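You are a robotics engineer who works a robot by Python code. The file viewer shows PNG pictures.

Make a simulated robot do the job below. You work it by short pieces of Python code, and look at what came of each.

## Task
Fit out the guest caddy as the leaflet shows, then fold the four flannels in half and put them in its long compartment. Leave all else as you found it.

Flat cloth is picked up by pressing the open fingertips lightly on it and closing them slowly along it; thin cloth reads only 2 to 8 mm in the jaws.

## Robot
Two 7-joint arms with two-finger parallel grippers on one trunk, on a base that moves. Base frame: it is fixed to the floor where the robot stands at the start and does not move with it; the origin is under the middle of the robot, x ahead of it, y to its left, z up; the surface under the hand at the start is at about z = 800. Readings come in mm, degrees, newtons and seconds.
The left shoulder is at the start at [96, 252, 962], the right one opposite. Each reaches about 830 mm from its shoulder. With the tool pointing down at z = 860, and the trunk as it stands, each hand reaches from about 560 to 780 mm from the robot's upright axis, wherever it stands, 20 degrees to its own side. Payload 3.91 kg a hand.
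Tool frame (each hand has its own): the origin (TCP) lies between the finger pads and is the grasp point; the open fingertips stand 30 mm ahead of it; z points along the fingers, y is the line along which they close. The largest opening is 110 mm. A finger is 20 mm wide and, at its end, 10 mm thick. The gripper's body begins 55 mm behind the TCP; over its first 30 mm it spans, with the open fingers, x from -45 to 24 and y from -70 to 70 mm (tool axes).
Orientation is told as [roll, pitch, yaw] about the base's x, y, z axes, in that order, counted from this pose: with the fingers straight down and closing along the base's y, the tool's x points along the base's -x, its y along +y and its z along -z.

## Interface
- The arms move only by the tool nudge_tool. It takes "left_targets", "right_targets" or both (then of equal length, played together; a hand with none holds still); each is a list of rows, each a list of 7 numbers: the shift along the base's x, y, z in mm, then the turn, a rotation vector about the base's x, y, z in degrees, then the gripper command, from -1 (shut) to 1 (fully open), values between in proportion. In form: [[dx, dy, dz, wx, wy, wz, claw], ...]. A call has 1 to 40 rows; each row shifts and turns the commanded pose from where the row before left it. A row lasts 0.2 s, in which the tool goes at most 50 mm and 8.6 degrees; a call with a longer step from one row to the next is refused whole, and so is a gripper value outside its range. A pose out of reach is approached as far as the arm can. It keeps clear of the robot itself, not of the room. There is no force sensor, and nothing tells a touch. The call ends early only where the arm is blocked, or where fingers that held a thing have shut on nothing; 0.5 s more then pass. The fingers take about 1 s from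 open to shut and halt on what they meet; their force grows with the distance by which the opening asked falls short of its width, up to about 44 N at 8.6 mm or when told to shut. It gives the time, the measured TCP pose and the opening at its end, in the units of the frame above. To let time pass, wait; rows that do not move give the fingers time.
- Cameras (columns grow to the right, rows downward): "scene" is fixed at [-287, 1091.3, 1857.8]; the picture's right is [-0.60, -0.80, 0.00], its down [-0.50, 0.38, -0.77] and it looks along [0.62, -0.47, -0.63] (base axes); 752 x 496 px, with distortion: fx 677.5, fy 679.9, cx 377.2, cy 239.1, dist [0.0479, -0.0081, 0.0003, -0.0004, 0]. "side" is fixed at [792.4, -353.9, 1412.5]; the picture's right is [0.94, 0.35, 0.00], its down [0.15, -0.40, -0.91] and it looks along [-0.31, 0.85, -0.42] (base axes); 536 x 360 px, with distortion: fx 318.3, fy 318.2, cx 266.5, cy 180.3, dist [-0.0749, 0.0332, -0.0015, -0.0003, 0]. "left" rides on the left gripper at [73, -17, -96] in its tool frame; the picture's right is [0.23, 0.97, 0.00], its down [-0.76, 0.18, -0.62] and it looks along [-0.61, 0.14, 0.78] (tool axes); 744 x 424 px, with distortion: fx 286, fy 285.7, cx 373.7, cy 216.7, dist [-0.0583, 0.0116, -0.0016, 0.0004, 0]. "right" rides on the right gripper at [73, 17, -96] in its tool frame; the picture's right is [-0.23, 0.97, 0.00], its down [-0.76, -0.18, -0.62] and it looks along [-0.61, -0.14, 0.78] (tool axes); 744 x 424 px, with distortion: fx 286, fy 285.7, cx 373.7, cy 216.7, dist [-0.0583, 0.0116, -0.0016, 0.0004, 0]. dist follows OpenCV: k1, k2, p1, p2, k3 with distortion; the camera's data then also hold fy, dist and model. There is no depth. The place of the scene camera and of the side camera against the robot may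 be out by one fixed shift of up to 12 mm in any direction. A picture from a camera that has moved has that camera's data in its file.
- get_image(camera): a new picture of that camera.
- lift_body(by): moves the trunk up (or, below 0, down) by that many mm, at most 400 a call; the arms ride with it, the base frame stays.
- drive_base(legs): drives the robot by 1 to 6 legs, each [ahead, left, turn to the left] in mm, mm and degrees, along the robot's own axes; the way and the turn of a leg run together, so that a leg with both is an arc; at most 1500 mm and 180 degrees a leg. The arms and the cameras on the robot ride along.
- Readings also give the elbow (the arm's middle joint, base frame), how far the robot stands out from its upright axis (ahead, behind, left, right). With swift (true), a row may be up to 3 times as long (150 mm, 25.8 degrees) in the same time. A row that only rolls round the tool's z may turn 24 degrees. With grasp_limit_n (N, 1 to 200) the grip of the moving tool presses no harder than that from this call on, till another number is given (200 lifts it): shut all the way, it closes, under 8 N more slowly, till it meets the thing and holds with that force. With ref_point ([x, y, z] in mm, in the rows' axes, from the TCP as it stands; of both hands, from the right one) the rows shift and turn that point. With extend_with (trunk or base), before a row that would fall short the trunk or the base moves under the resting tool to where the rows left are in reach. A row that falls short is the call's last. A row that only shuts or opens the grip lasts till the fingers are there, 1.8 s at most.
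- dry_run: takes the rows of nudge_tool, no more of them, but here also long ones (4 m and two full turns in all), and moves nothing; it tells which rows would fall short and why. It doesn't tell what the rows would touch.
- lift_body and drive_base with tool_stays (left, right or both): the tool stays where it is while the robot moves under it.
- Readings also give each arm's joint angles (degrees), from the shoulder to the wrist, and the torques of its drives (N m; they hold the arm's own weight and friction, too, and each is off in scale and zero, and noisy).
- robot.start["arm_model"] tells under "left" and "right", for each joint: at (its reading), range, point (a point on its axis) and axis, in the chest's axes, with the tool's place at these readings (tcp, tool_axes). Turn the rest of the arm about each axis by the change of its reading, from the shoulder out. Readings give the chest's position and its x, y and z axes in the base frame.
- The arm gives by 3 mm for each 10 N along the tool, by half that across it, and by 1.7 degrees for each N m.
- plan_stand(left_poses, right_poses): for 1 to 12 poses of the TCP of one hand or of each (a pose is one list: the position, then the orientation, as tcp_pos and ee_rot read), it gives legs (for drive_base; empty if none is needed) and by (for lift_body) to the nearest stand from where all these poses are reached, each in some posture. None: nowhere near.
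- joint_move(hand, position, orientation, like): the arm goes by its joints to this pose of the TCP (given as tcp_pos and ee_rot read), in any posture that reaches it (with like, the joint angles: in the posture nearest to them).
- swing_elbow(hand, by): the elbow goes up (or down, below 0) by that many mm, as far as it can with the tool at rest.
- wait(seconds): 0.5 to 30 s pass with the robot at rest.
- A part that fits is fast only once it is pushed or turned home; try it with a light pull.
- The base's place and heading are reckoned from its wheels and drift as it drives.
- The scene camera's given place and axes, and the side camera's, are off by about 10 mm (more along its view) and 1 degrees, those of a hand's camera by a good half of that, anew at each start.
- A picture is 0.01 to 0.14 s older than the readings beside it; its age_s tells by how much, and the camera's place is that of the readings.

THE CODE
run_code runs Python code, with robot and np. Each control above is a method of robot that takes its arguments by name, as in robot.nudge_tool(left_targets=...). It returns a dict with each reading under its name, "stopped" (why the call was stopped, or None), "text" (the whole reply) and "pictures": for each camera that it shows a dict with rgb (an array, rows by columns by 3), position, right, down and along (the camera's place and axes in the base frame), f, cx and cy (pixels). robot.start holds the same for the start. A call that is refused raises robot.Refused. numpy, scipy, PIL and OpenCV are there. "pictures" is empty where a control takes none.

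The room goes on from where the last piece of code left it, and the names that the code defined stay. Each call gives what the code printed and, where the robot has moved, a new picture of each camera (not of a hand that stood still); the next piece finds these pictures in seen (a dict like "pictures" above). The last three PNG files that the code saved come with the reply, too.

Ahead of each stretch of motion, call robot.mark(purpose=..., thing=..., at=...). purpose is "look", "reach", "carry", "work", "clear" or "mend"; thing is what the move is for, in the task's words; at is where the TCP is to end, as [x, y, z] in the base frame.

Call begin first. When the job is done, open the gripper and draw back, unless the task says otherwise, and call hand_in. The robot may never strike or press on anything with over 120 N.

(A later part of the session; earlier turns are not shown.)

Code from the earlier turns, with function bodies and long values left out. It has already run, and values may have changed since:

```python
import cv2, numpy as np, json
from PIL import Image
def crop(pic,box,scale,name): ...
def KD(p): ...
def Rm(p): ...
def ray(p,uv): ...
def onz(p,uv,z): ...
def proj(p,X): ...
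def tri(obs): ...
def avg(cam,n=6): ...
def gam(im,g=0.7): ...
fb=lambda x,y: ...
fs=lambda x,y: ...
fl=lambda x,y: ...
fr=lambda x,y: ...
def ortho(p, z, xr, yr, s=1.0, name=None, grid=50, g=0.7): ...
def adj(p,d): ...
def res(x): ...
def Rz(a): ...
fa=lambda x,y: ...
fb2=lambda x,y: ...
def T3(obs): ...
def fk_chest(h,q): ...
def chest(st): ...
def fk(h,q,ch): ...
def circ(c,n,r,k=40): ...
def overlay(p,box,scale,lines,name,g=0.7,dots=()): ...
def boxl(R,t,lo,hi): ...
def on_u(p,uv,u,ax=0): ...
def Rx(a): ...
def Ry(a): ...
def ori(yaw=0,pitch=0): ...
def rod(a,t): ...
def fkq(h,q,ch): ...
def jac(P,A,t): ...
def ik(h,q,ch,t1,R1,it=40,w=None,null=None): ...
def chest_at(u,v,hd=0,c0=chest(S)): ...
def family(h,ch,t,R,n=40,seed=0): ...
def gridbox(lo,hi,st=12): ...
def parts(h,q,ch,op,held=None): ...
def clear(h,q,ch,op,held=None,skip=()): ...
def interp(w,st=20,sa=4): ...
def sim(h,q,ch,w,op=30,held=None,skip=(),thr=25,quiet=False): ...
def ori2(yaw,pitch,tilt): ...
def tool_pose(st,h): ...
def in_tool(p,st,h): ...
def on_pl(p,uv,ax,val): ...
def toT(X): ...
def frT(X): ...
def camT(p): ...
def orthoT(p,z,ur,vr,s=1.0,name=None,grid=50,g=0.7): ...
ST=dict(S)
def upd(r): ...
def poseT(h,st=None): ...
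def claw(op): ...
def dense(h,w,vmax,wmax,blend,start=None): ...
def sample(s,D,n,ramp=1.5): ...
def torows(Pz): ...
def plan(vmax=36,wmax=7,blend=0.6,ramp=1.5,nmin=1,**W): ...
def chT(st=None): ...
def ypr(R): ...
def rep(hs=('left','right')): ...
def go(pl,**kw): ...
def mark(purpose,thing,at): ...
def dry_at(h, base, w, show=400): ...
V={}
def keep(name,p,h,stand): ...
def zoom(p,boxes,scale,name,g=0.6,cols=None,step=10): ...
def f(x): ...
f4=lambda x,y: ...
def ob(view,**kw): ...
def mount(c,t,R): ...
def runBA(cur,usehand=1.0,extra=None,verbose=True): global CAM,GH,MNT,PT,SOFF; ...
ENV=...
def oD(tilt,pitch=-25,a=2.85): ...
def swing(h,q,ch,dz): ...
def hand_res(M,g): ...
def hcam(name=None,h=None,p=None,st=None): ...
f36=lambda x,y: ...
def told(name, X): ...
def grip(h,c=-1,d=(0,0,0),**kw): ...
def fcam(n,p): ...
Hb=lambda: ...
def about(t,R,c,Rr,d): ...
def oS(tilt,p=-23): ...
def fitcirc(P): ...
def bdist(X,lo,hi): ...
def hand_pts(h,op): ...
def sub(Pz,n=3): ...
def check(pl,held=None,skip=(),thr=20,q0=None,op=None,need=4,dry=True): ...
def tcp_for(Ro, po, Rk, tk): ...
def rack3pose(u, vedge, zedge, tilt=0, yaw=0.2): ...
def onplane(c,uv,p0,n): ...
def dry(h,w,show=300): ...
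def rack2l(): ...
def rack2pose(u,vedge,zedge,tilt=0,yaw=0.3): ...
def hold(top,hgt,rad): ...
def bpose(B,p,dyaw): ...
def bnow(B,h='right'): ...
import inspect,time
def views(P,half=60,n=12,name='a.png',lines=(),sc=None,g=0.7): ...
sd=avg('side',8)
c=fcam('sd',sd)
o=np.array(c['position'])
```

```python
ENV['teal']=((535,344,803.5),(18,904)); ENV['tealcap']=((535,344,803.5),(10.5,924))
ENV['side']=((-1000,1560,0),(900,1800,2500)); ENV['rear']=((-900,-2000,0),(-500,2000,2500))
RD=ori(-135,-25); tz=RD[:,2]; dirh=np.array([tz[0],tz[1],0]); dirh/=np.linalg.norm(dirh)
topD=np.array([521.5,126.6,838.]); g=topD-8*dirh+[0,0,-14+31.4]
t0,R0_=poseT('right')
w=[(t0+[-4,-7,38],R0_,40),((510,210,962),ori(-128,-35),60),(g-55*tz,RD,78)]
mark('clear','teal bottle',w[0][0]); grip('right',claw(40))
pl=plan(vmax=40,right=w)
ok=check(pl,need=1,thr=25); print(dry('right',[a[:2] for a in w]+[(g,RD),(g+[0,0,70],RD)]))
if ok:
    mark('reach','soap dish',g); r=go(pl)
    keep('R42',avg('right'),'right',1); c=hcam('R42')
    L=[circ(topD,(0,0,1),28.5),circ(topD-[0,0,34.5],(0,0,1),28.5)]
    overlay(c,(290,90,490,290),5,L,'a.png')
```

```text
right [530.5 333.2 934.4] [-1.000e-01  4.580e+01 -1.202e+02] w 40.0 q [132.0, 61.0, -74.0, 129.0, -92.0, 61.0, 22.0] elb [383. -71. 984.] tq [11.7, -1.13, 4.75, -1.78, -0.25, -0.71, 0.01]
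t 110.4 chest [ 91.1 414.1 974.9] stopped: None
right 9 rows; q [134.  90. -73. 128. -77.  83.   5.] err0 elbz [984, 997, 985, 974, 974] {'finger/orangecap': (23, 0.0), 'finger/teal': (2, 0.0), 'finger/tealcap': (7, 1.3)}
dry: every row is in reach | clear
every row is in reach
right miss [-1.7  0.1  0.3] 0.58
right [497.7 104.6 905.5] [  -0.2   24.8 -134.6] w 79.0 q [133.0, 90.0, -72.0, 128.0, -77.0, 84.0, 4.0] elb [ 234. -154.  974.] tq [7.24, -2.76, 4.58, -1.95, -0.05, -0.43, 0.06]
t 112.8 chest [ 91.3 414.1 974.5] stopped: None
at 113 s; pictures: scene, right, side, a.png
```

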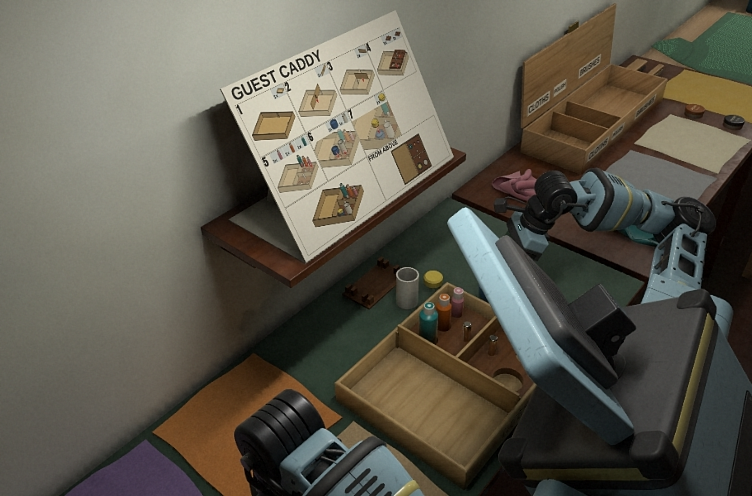

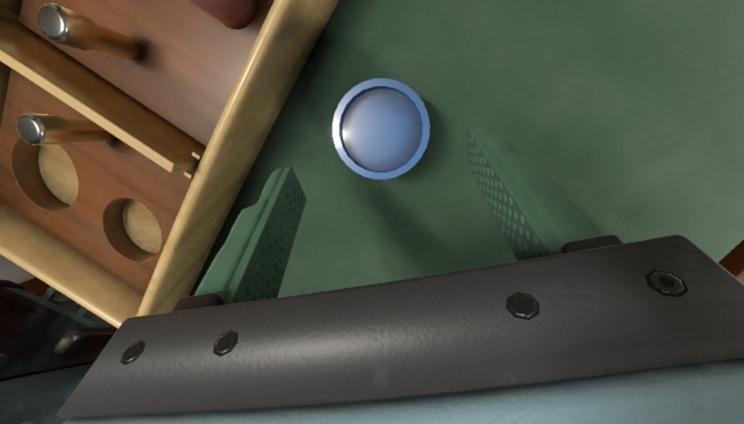

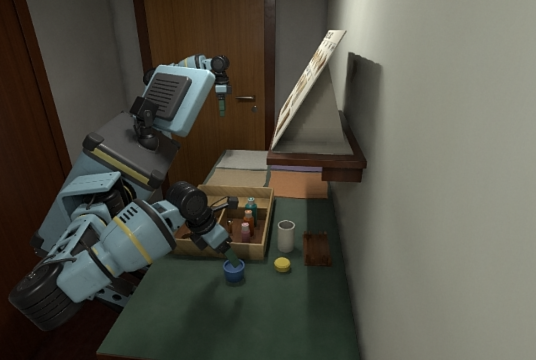

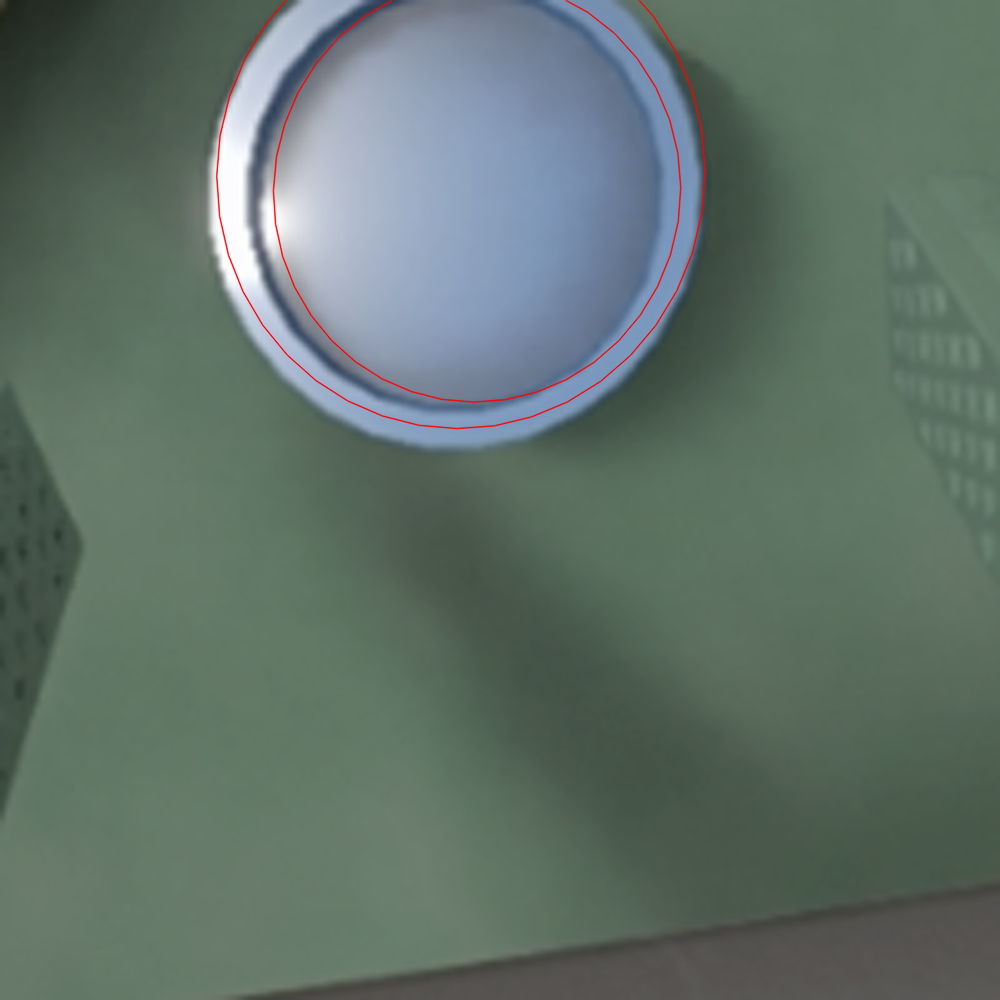

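```python
from scipy.ndimage import map_coordinates,gaussian_filter1d
def efit(c,cen,r,z,dr=4,ang=(0,360),n=72,fixr=False,show=None,sign=0):
    im=gam(c['rgb'],0.7).astype(float); cen=np.array(cen[:2],float)
    for it in range(2):
        P=[]
        for a in np.radians(np.linspace(ang[0],ang[1],n,endpoint=False)):
            rs=np.arange(r-dr,r+dr+.01,0.1); X=np.c_[cen[0]+rs*np.cos(a),cen[1]+rs*np.sin(a),np.full(len(rs),z)]
            uv=proj(c,X)
            if uv.min()<1 or uv[:,0].max()>742 or uv[:,1].max()>422: continue
            pr=np.stack([map_coordinates(im[...,k],[uv[:,1],uv[:,0]],order=1) for k in range(3)],1)
            d=gaussian_filter1d(pr,4,axis=0,order=1,mode='nearest')
            gm=np.linalg.norm(d,axis=1) if sign==0 else sign*d.sum(1)
            i=gm.argmax()
            if 1<i<len(rs)-2: P.append(X[i,:2])
        P=np.array(P)
        from scipy.optimize import least_squares
        f=lambda x: np.linalg.norm(P-x[:2],axis=1)-(r if fixr else x[2])
        s=least_squares(f,np.r_[cen,r],loss='cauchy',f_scale=0.3); cen=s.x[:2]; 
        if not fixr: r=s.x[2]
        dr=min(dr,2.0)
    res=np.abs(f(s.x))
    return cen.round(2),round(float(r),2),len(P),round(float(np.median(res)),2)
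c=hcam('R42')
print(efit(c,(519.7,125.6),28.6,838,dr=2), efit(c,(519.7,125.6),24.3,838,dr=1.5))
ortho(c,827.5,(290,460),(190,400),4,'a.png',20)
print(np.round(c['position']))
```

```text
(array([519.33, 125.93]), 28.65, 72, 0.08) (array([519.37, 125.82]), 24.4, 72, 0.1)
[ 521.  111. 1011.]
at 113 s; pictures: a.png
```

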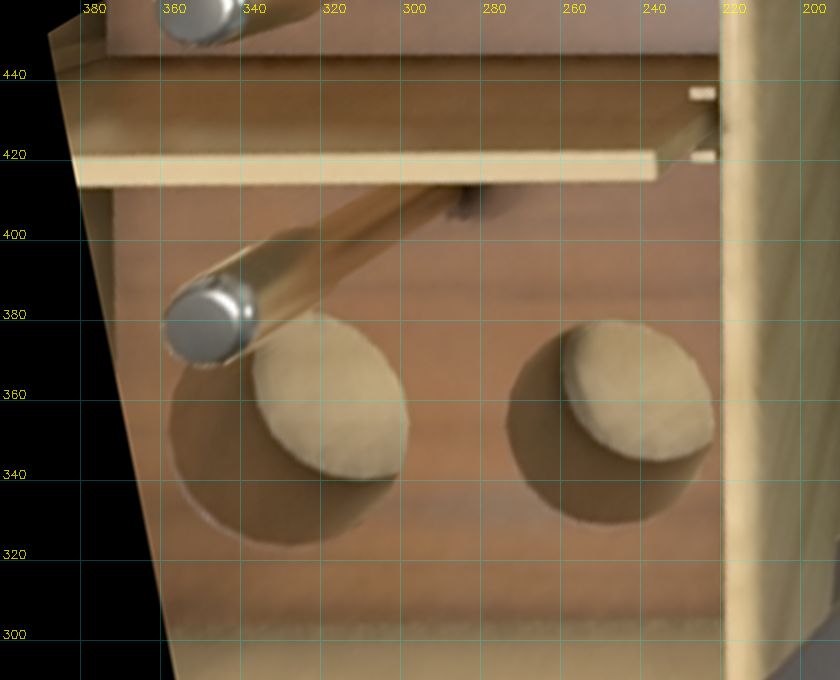

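```python
topD=np.array([519.4,125.9,838.]); g=topD-8*dirh+[0,0,-14+31.4]
ENV['dish']=((519.4,125.9,803.5),(28.7,838))
pl=plan(vmax=18,right=[(g,RD,74)])
if check(pl,need=1,thr=25):
    mark('reach','soap dish',g); r=go(pl); grip('right',grasp_limit_n=24)
    keep('R43',avg('right'),'right',1); c=hcam('R43')
    print(efit(c,topD,24.4,838,dr=2), efit(c,topD,28.65,838,dr=1.5),np.round(c['position']))
    L=[circ(topD,(0,0,1),28.6)]
    overlay(c,(270,90,490,290),5,L,'a.png')
```

```text
right 5 rows; q [128.  89. -77. 129. -84.  75.   6.] err0 elbz [973, 970, 969] {'finger/table': (20, 5.0), 'finger/dish': (8, 5.0)}
dry: every row is in reach | clear
right miss [0.3 0.6 0.3] 0.35
right [514.  120.9 855.7] [   0.3   25.2 -135. ] w 76.0 q [127.0, 89.0, -76.0, 129.0, -85.0, 75.0, 6.0] elb [ 244. -152.  969.] tq [6.89, -0.43, 4.57, -1.36, -0.16, -0.55, -0.03]
t 114.2 chest [ 91.2 414.1 974.5] stopped: None
right [514.2 120.7 855.4] [   0.4   25.2 -134.9] w 57.1 q [127.0, 89.0, -76.0, 129.0, -85.0, 75.0, 6.0] elb [ 244. -152.  969.] tq [7.14, -0.01, 4.85, -1.16, 0.05, -0.53, 0.0]
t 115.5 chest [ 91.2 414.2 974.5] stopped: None
(array([519.55, 125.96]), 24.26, 72, 0.09) (array([519.49, 126.02]), 28.38, 72, 0.09) [536. 127. 961.]
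at 116 s; pictures: scene, right, side, a.png
```

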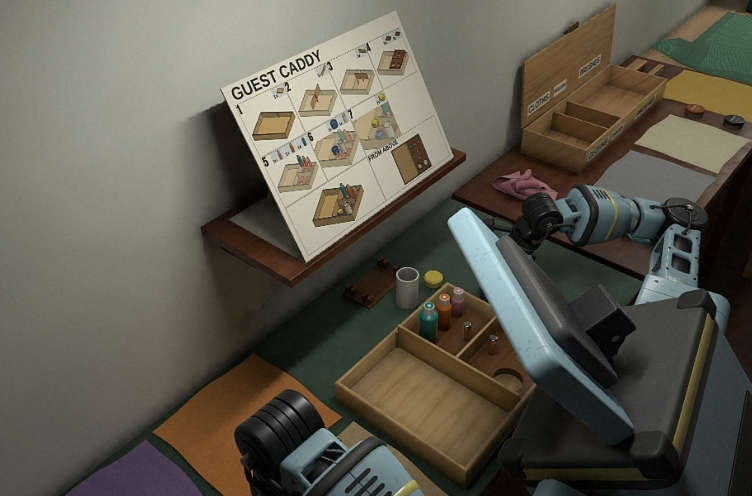

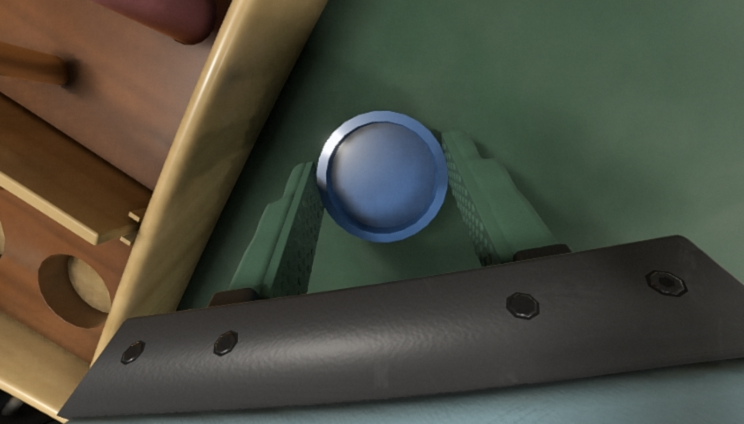

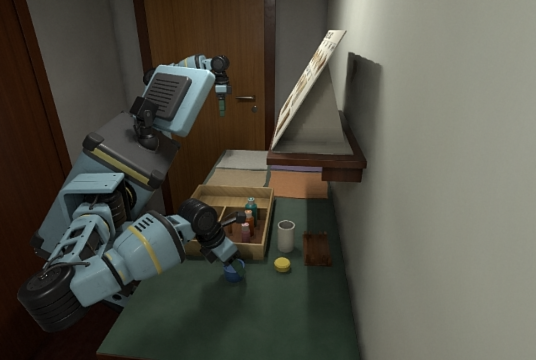

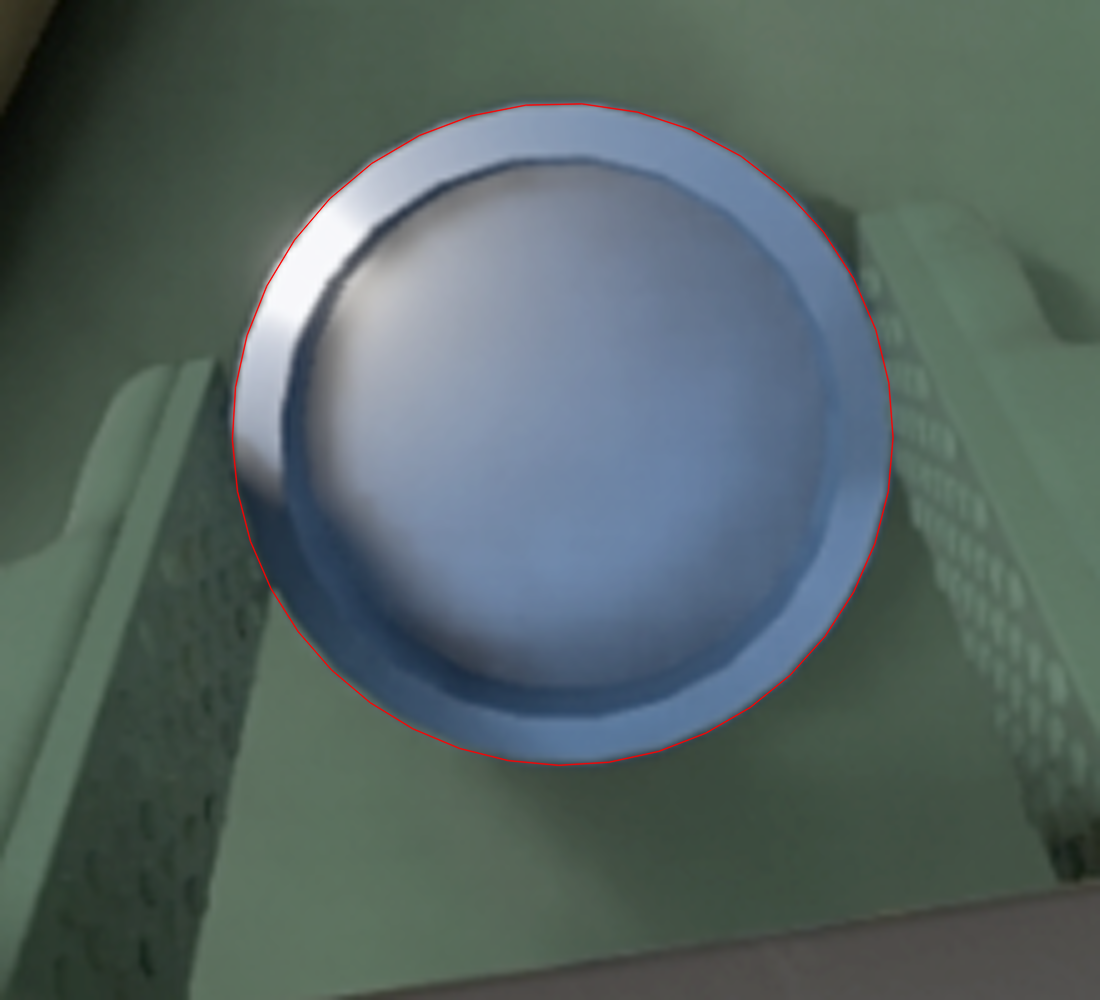

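```python
topD=np.array([519.3,126.0,836.3])
Bd=hold(topD,33.5,28.8)
Bd['pts']=np.concatenate([circ((0,0,z),(0,0,1),28.8,24) for z in (0,17,33.5)])@Bd['Rk'].T+Bd['tk']
print(Bd['tk'],bnow(Bd))
for base in [(-100,380,0),(-100,380,5),(-105,380,10),(-90,380,4),(-80,380,4),(-100,350,0)]:
    print(base)
    print(' dish',dry_at('right',base,[bpose(Bd,(380,150,890),10),bpose(Bd,(353,329,890),40),bpose(Bd,(353,329,809),40)],200))
    Rt=ori(-160,-45); Rt2=ori(-95,-45)
    print(' tumb',dry_at('right',base,[((400,200,960),ori(-115,-30)),((560,150,960),ori(-150,-45)),((610,245,930),Rt),((642,258,885),Rt),((620,170,910),ori(-150,-45)),((420,170,965),ori(-110,-45)),((352,240,965),Rt2),((352,240,890),Rt2)],200))
    Rs=ori(-175,-25)
    print(' soap',dry_at('right',base,[((500,200,990),ori(-135,-30)),((620,165,880),Rs),((640,170,840),Rs),((560,140,900),Rs),((400,250,960),ori(-160,-25)),((344,327,940),ori(-160,-25)),((344,327,876),ori(-160,-25))],200))
```

```text
[-15.7578681   -0.44009213  50.71572988] [519.3 126.  802.8]
(-100, 380, 0)
 dish every row is in reach
 tumb every row is in reach
 soap every row is in reach
(-100, 380, 5)
 dish every row is in reach
 tumb every row is in reach
 soap every row is in reach
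(-105, 380, 10)
 dish every row is in reach
 tumb every row is in reach
 soap every row is in reach
(-90, 380, 4)
 dish every row is in reach
 tumb every row is in reach
 soap every row is in reach
(-80, 380, 4)
 dish every row is in reach
 tumb every row is in reach
 soap every row is in reach
(-100, 350, 0)
 dish every row is in reach
 tumb every row is in reach
 soap every row is in reach
at 116 s; pictures: scene, side
```

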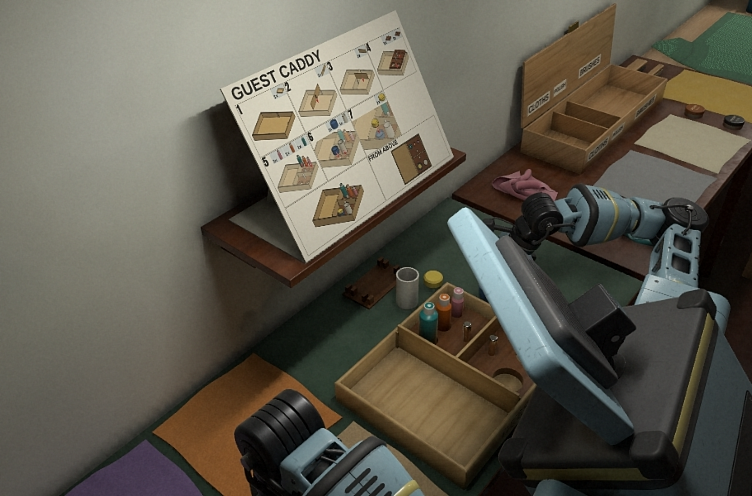

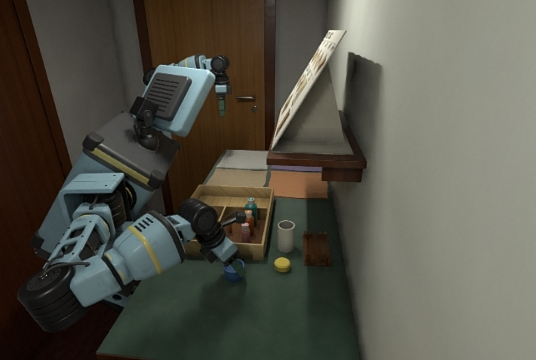

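```python
del ENV['dish']
b0=bnow(Bd)
w=[bpose(Bd,b0+[0,0,30],0)+(0,),bpose(Bd,b0+[-4,4,92],6)+(0,)]
pl=plan(vmax=34,right=w)
if check(pl,held=Bd['pts'],op=57,skip=(('held','table'),),need=4,thr=25):
    mark('carry','soap dish',(352,325,862)); r=go(pl)
    r=upd(robot.drive_base(legs=[[-118,0,0]])); rep(); print(ST['robot x, y, heading'],bnow(Bd))
    keep('R44',avg('right'),'right',2); c=hcam('R44')
    ortho(c,856,(280,610),(130,420),3,'a.png',20)
```

```text
right 5 rows; q [136.  83. -68. 122. -73.  89.   2.] err0 elbz [968, 976, 982] {'finger/table': (20, 0.0)}
dry: every row is in reach | clear
right miss [-0.4  0.1  0.1] 0.28
right [510.4 124.3 947.5] [   0.4   25.  -129.1] w 57.1 q [134.0, 83.0, -66.0, 122.0, -73.0, 90.0, 2.0] elb [ 273. -142.  982.] tq [9.1, -2.9, 4.98, -2.33, 0.01, -0.54, 0.01]
t 116.9 chest [ 91.3 414.  974.4] stopped: None
left [ 214.6  882.5 1087.4] [-0.4  0.1 10.5] w 110.0 q [43.0, 135.0, 12.0, 95.0, 137.0, -100.0, 13.0] elb [ -85.  875. 1202.] tq [6.3, 10.26, 5.55, -4.49, 0.09, -0.04, -0.1]
right [396.4 104.7 947.1] [   0.3   25.  -129.1] w 57.1 q [134.0, 83.0, -66.0, 122.0, -73.0, 90.0, 2.0] elb [ 159. -161.  982.] tq [8.67, -2.3, 4.7, -2.23, 0.03, -0.57, 0.01]
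t 118.6 chest [-23.  394.6 974.6] stopped: None
[-196.0, 338.2, 24.5] [400.80248698 110.3188633  894.47491792]
at 119 s; pictures: scene, right, left, side, a.png
```

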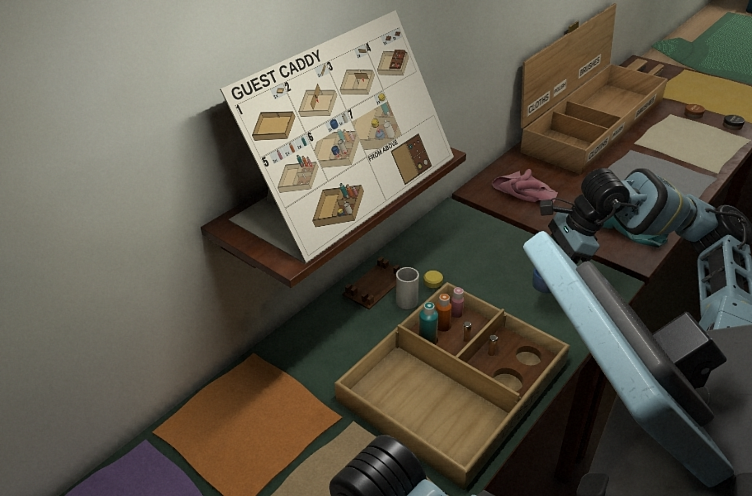

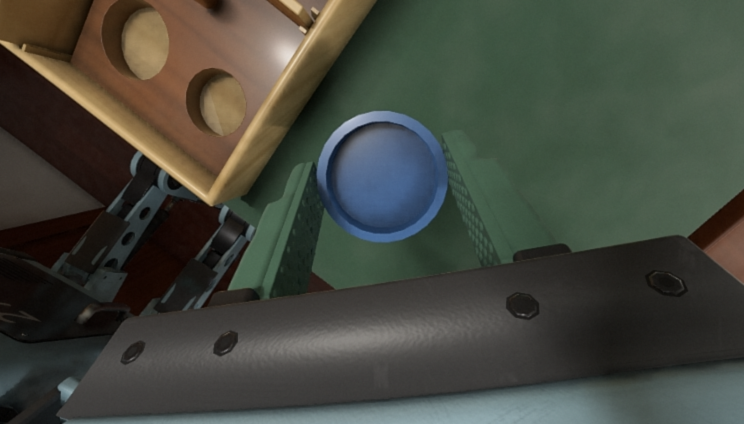

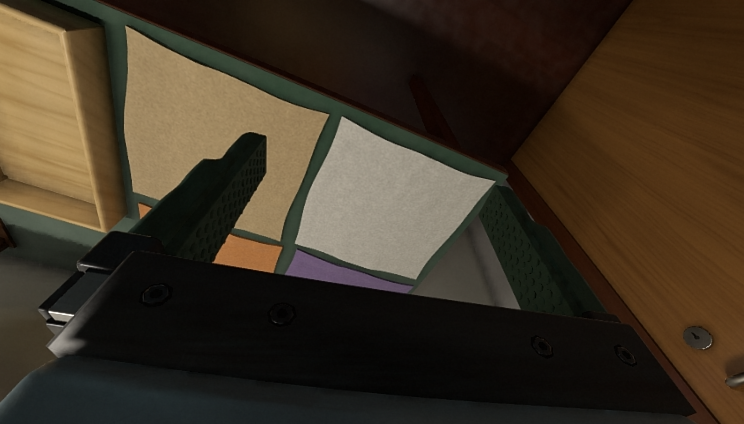

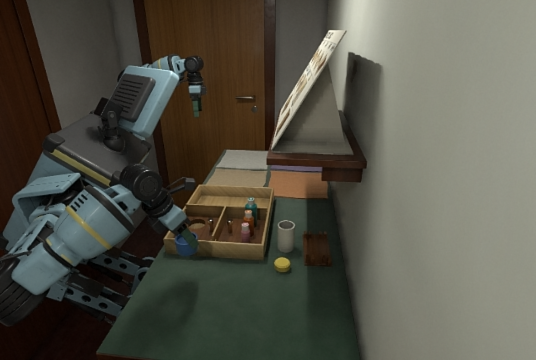

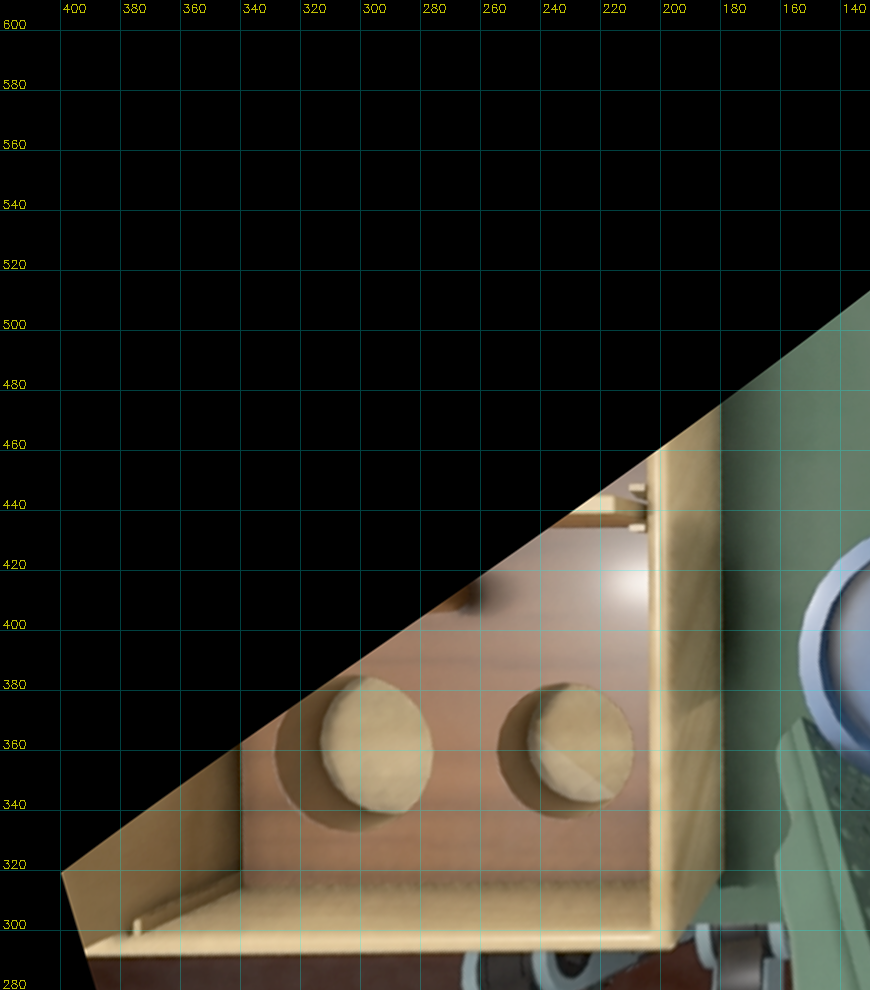

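```python
print(efit(c,(353,329),29.8,827.5,dr=3),efit(c,(353.5,249),25.4,827.5,dr=3))
keep('L2',avg('left'),'left',2)
w=[bpose(Bd,(352,260,884),38)+(0,)]
pl=plan(vmax=36,right=w)
if check(pl,held=Bd['pts'],op=57,need=6,thr=25):
    r=go(pl); print(bnow(Bd))
    keep('R45',avg('right'),'right',2); c=hcam('R45')
    ortho(c,827.5,(280,460),(200,420),4,'a.png',20)
    print(efit(c,(353,329),29.8,827.5,dr=3),np.round(c['position']))
    b=bnow(Bd); print(efit(c,b,24.6,b[2]+33.5,dr=2), efit(c,b,28.8,b[2]+33.5,dr=1.5))
```

```text
(array([350.55, 329.48]), 29.88, 59, 0.11) (array([351.54, 248.85]), 25.85, 72, 0.16)
right 7 rows; q [133.  63. -66. 128. -68.  85.  -4.] err0 elbz [981, 985, 990, 990] {}
dry: every row is in reach | clear
right miss [-0.3 -1.  -0.3] 0.32
right [350.9 251.7 936.3] [  0.5  24.9 -96.8] w 57.1 q [133.0, 63.0, -66.0, 128.0, -68.0, 86.0, -4.0] elb [ 257. -100.  990.] tq [11.4, -1.33, 4.52, -2.59, 0.04, -0.61, 0.05]
t 121.2 chest [-23.6 394.4 974.8] stopped: None
[351.76408366 258.70226553 883.66224208]
(array([350.41, 329.68]), 29.91, 72, 0.17) [ 364.  271. 1042.]
(array([351.72, 258.78]), 24.61, 72, 0.09) (array([351.7 , 258.79]), 28.81, 72, 0.09)
at 121 s; pictures: scene, right, side, a.png
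```

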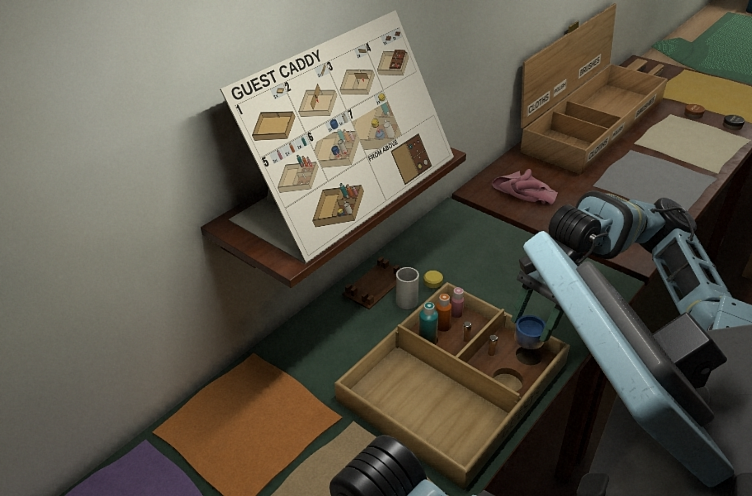

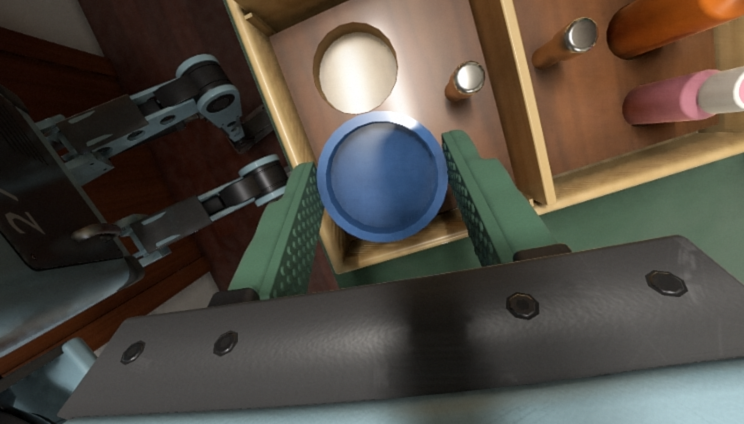

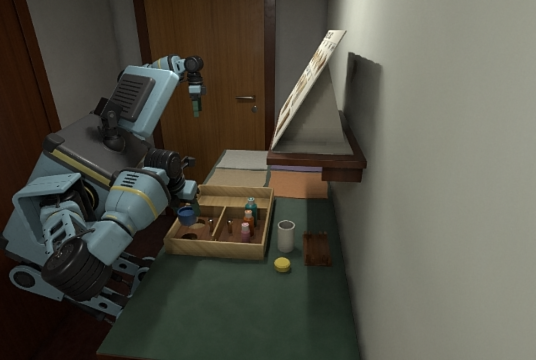

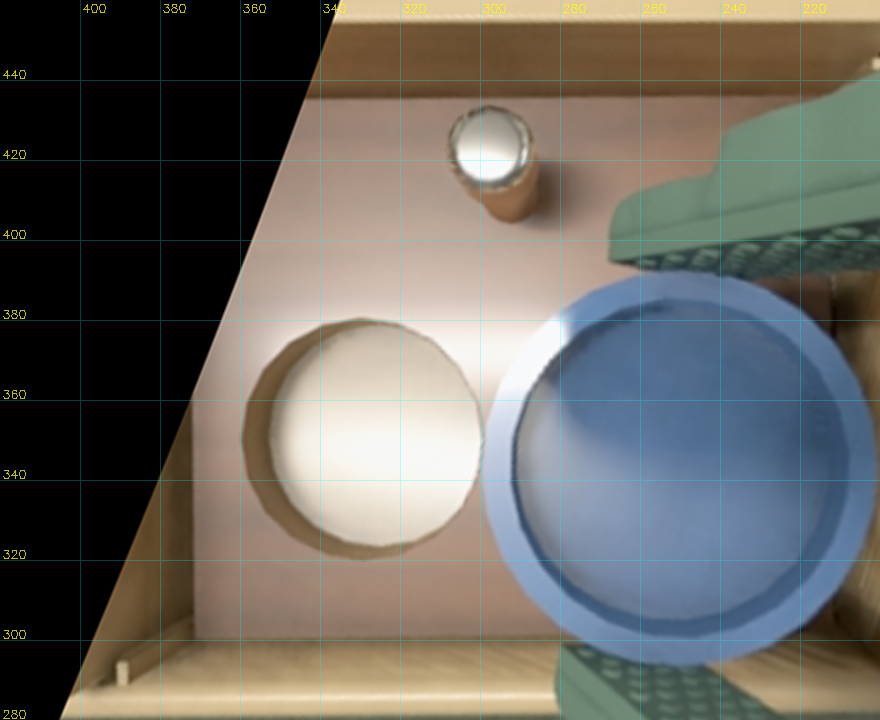

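```python
ortho(c,856,(280,330),(200,420),6,'a.png',10)
ENV['cadN']=((292,194,803.5),(299.5,558,857)); ENV['knob2']=((411.5,292.3,803.5),(8.8,872))
for dy in (38,45,52,60):
    w=[bpose(Bd,(350.4,329.7,835),dy),bpose(Bd,(350.4,329.7,810.5),dy)]
    sim('right',np.array(ST['right_joint angles'],float),chT(),w,op=64,thr=20)
    print(dy,dry('right',w))
```

```text
0 [350. 322. 888.] q [129.  52. -72. 129. -80.  79.   6.] elb [303. -53. 977.] err0 {'finger/cadN': 8, 'finger/knob2': 10}
1 [350. 322. 863.] q [126.  53. -74. 130. -83.  77.   5.] elb [301. -56. 965.] err0 {'finger/cadN': 2, 'finger/rack2': 3, 'finger/knob2': 10}
38 every row is in reach
0 [351. 322. 888.] q [128.  52. -71. 127. -77.  80.  -3.] elb [304. -51. 974.] err0 {'finger/cadN': 8, 'finger/knob2': 10}
1 [351. 322. 863.] q [125.  53. -73. 128. -80.  78.  -4.] elb [302. -54. 962.] err0 {'finger/cadN': 4, 'finger/rack2': 3, 'finger/knob2': 11}
45 every row is in reach
0 [351. 322. 888.] q [127.  51. -70. 125. -74.  81. -12.] elb [306. -48. 970.] err0 {'finger/cadN': 8, 'finger/knob2': 10}
1 [351. 322. 863.] q [125.  52. -72. 126. -77.  79. -12.] elb [304. -52. 959.] err0 {'finger/cadN': 5, 'finger/rack2': 3, 'finger/knob2': 14}
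52 every row is in reach
0 [352. 323. 888.] q [126.  50. -70. 122. -72.  83. -21.] elb [310. -43. 967.] err0 {'finger/cadN': 9, 'finger/knob2': 12}
1 [352. 323. 863.] q [124.  51. -71. 124. -75.  81. -22.] elb [307. -47. 956.] err0 {'finger/cadN': 6, 'finger/rack2': 3, 'finger/knob2': 18}
60 every row is in reach
at 121 s; pictures: scene, side, a.png
```

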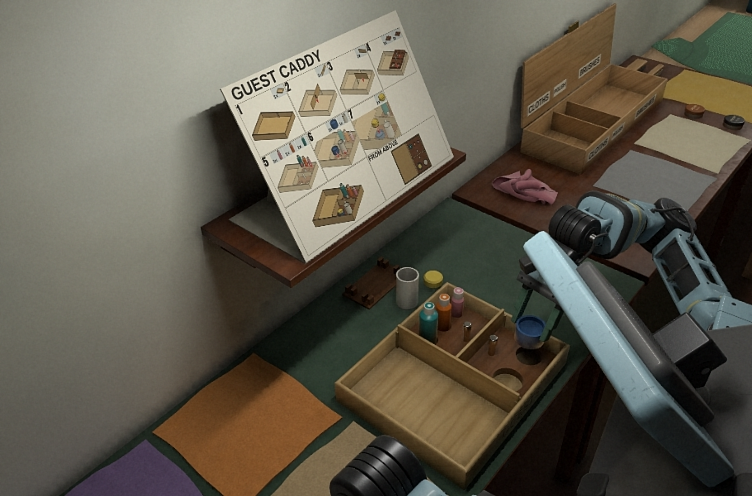

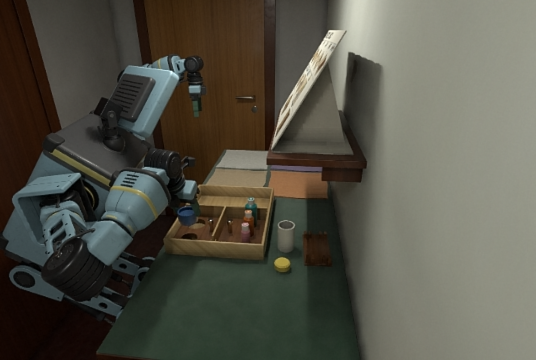

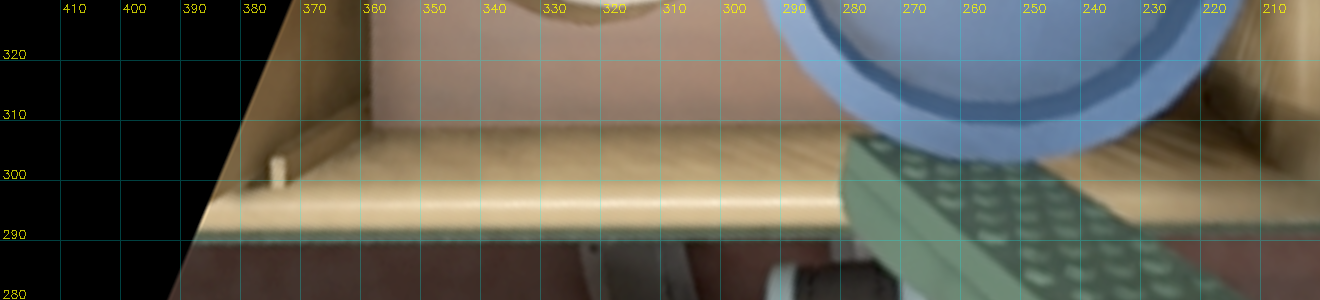

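```python
dy=48
w=[bpose(Bd,(350.4,326,858),dy)+(0,),bpose(Bd,(350.4,329.7,832),dy)+(0,)]
pl=plan(vmax=22,right=w)
if check(pl,held=Bd['pts'],op=57,need=3,thr=25):
    r=go(pl); b=bnow(Bd); print(b)
    keep('R46',avg('right'),'right',2); c=hcam('R46')
    ortho(c,827.5,(280,460),(200,420),4,'a.png',20)
    print(efit(c,(351.5,249),25.8,827.5,dr=3,ang=(20,160)),np.round(c['position']))
    print(efit(c,b,28.8,b[2]+33.5,dr=1.5))
    for k in ('R45','R46'): print(efit(hcam(k),(411.5,292.3),7.5,872,dr=2.5))
```

```text
right 6 rows; q [127.  52. -71. 126. -76.  80.  -7.] err0 elbz [990, 985, 970, 970] {'finger/cadN': (11, 6.0), 'finger/rack2': (24, 6.0), 'finger/knob2': (20, 3.3), 'held/cadN': (22, 6.0), 'held/longIn': (19, 6.0), 'held/rack2': (3, 6.0), 'held/knob2': (22, 2.3)}
dry: every row is in reach | clear
right miss [-0.1 -0.2  0.1] 0.34
right [350.8 322.2 884.7] [  0.7  25.4 -86.7] w 57.1 q [128.0, 52.0, -71.0, 126.0, -76.0, 80.0, -7.0] elb [303. -52. 972.] tq [12.89, -1.16, 4.92, -1.54, -0.01, -0.71, 0.06]
t 122.9 chest [-23.6 394.4 974.6] stopped: None
[350.57584456 329.66784128 832.12615023]
(array([351.39, 250.83]), 25.44, 71, 0.12) [360. 342. 991.]
(array([350.46, 329.5 ]), 28.81, 72, 0.08)
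(array([411.02, 291.49]), 7.03, 72, 0.27)
(array([411.67, 294.58]), 7.82, 69, 0.69)
at 123 s; pictures: scene, right, side, a.png
```

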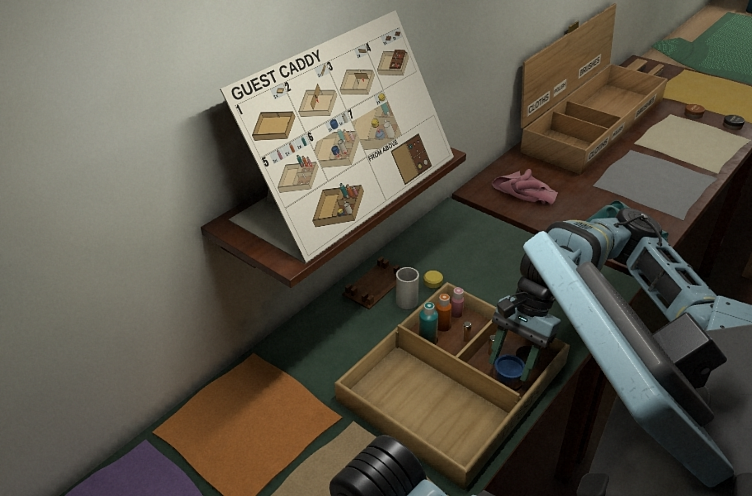

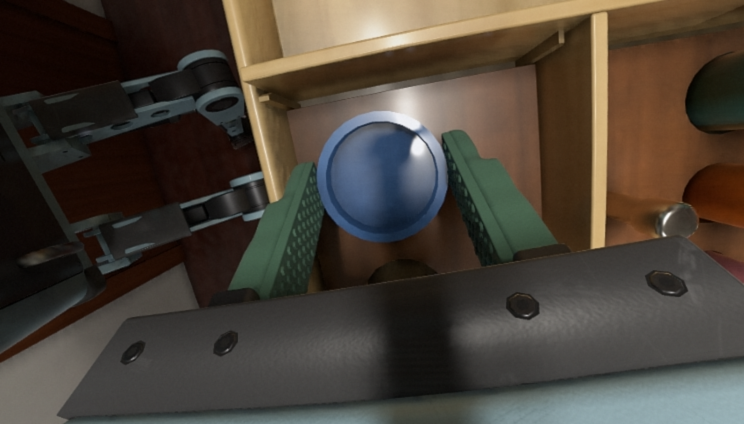

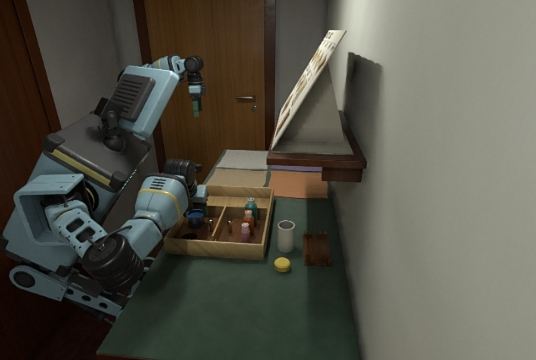

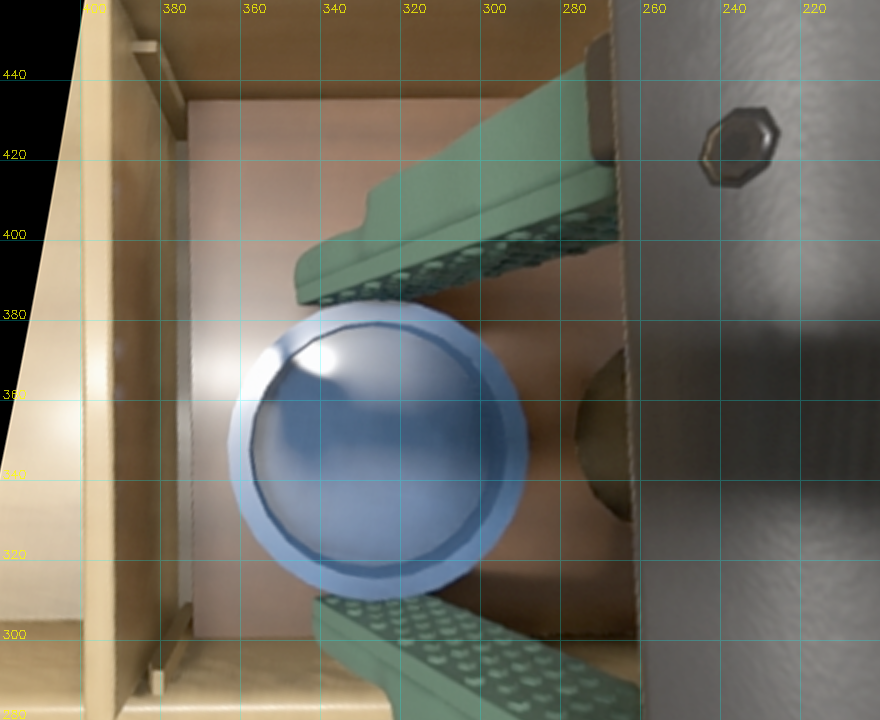

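```python
w=[bpose(Bd,(350.3,330.4,829.5),dy)+(0,),bpose(Bd,(350.3,330.4,810.6),dy)+(0,)]
pl=plan(vmax=7,right=w,blend=0.3)
if check(pl,held=Bd['pts'],op=57,skip=('rack2',),need=1):
    r=go(pl); b=bnow(Bd); print(b)
    keep('R47',avg('right'),'right',2); c=hcam('R47'); print(efit(c,b,28.8,b[2]+33.5,dr=1.5))
```

```text
right 5 rows; q [125.  52. -73. 127. -79.  78.  -7.] err0 elbz [971, 965, 962] {'finger/cadN': (8, 5.0), 'finger/knob2': (15, 5.0), 'held/table': (7, 5.0), 'held/longIn': (18, 4.7)}
dry: every row is in reach | clear
right miss [0.  0.5 0.2] 0.14
right [350.8 323.6 863.4] [  0.3  25.1 -86.9] w 57.1 q [125.0, 52.0, -73.0, 127.0, -79.0, 78.0, -7.0] elb [304. -53. 961.] tq [13.31, 0.26, 5.06, -0.8, 0.08, -0.64, 0.01]
t 124.3 chest [-23.6 394.4 974.6] stopped: None
[350.22610904 330.8299478  810.7874817 ]
(array([350.28, 330.79]), 28.82, 72, 0.09)
at 124 s; pictures: scene, right, side
```

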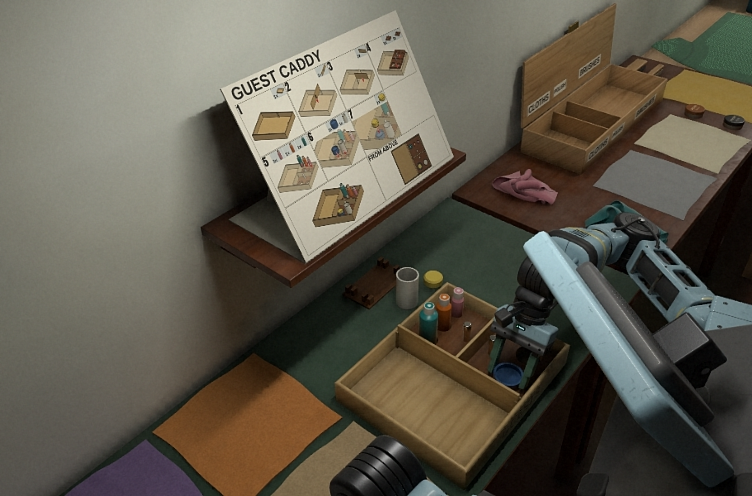

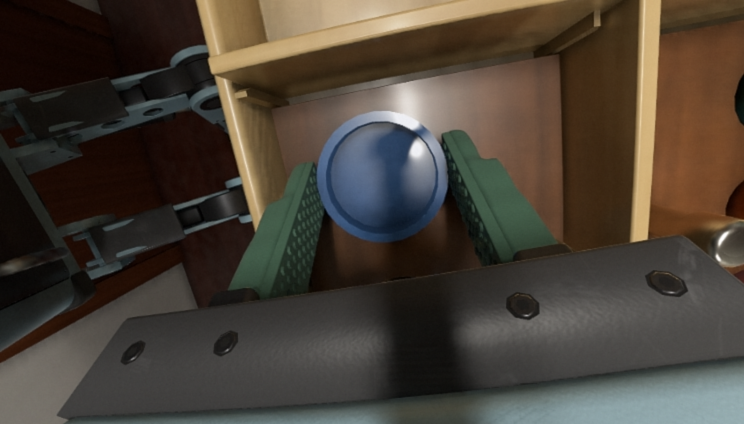

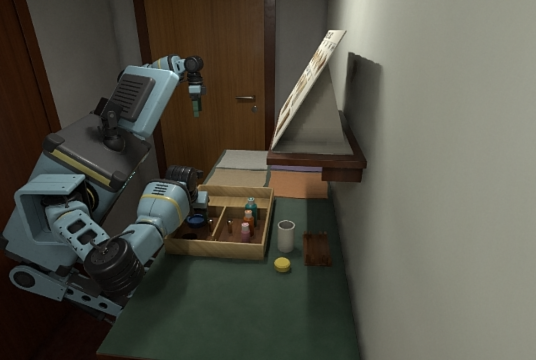

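```python
ENV['dish']=((350.3,330.5,803.5),(28.8,845))
RU=ori(-145,-45); tz=RU[:,2]; topU=np.array([652.5,262.3,888.]); g=topU-[0,0,17]-14*tz
t0,R0_=poseT('right')
w=[(t0+[0,-2,40],R0_,64),((390,265,955),ori(-100,-32),68),((530,205,965),ori(-133,-43),76),(g-62*tz,RU,76)]
mark('clear','soap dish',w[0][0]); grip('right',claw(63.5))
pl=plan(vmax=38,right=w)
ok=check(pl,need=2.5,thr=25); print(dry('right',[a[:2] for a in w]+[(g,RU),(g+[0,0,70],RU)]))
if ok:
    mark('reach','tumbler',g); r=go(pl)
    keep('R48',avg('right'),'right',2); c=hcam('R48')
    print(efit(c,topU,25,888,dr=3,sign=-1),efit(c,topU,22,888,dr=3,sign=1),np.round(c['position']))
    L=[circ(topU,(0,0,1),25),circ(topU-[0,0,84.5],(0,0,1),24)]
    overlay(c,(290,50,490,250),5,L,'a.png')
```

```text
right [350.8 323.6 863.4] [  0.3  25.1 -86.9] w 63.1 q [125.0, 52.0, -73.0, 127.0, -79.0, 78.0, -7.0] elb [304. -53. 961.] tq [12.7, -0.07, 4.85, -1.05, 0.1, -0.49, 0.02]
t 124.9 chest [-23.7 394.4 974.6] stopped: None
right 13 rows; q [ 127.   54.  -72.   96. -102.   64.   19.] err0 elbz [961, 983, 983, 980, 969, 968] {'finger/cadN': (5, 0.0), 'finger/rack2': (3, 0.0), 'finger/knob2': (13, 0.0), 'finger/pink': (24, 11.0), 'finger/orangecap': (20, 11.0), 'finger/dish': (2, 1.0)}
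dry: every row is in reach | TOO CLOSE
every row is in reach
at 125 s; pictures: scene, right, side
```

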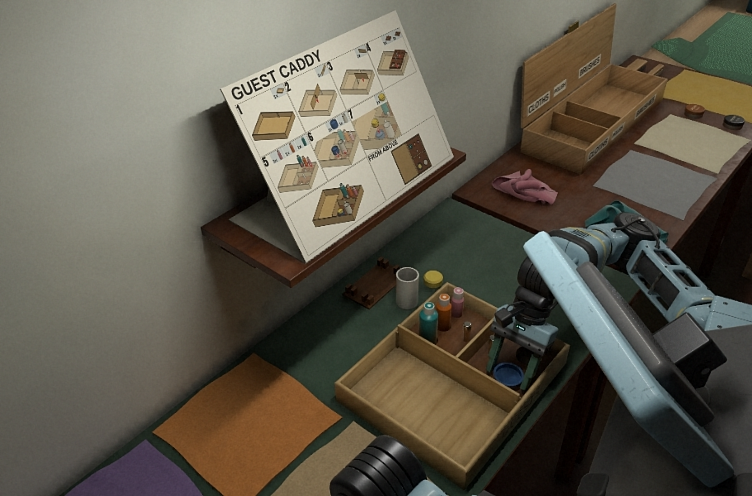

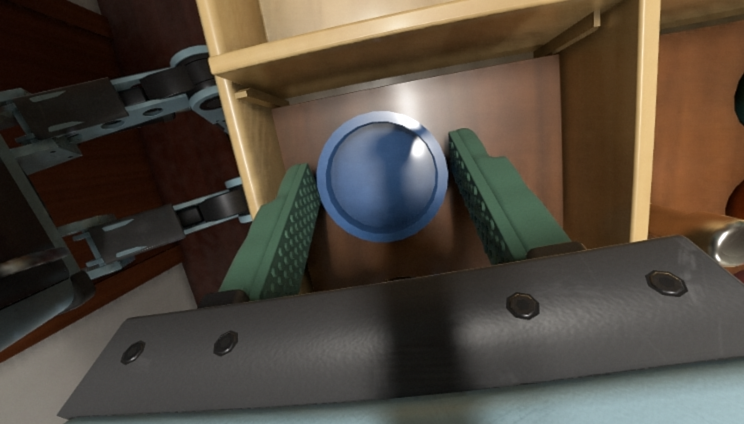

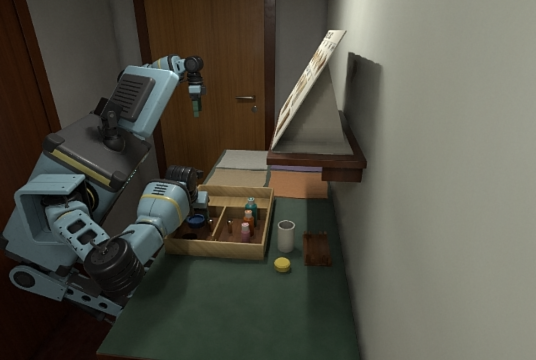

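```python
mark('reach','tumbler',g); r=go(pl)
keep('R48',avg('right'),'right',2); c=hcam('R48')
print(efit(c,topU,25,888,dr=3,sign=-1),efit(c,topU,22,888,dr=3,sign=1),np.round(c['position']))
L=[circ(topU,(0,0,1),25),circ(topU-[0,0,84.5],(0,0,1),24)]
overlay(c,(290,50,490,250),5,L,'a.png')
```

```text
right miss [-0.4 -0.2 -0. ] 0.28
right [608.1 231.3 924.7] [  -0.2   45.2 -145.3] w 75.1 q [127.0, 54.0, -72.0, 96.0, -103.0, 64.0, 19.0] elb [296. -61. 967.] tq [15.54, 0.02, 5.65, -0.11, -0.24, -0.81, 0.0]
t 128.0 chest [-23.7 394.3 974.5] stopped: None
(array([652.13, 262.87]), 24.69, 72, 0.1) (array([652.11, 262.85]), 21.37, 72, 0.08) [ 600.  212. 1031.]
at 128 s; pictures: scene, right, side, a.png
```

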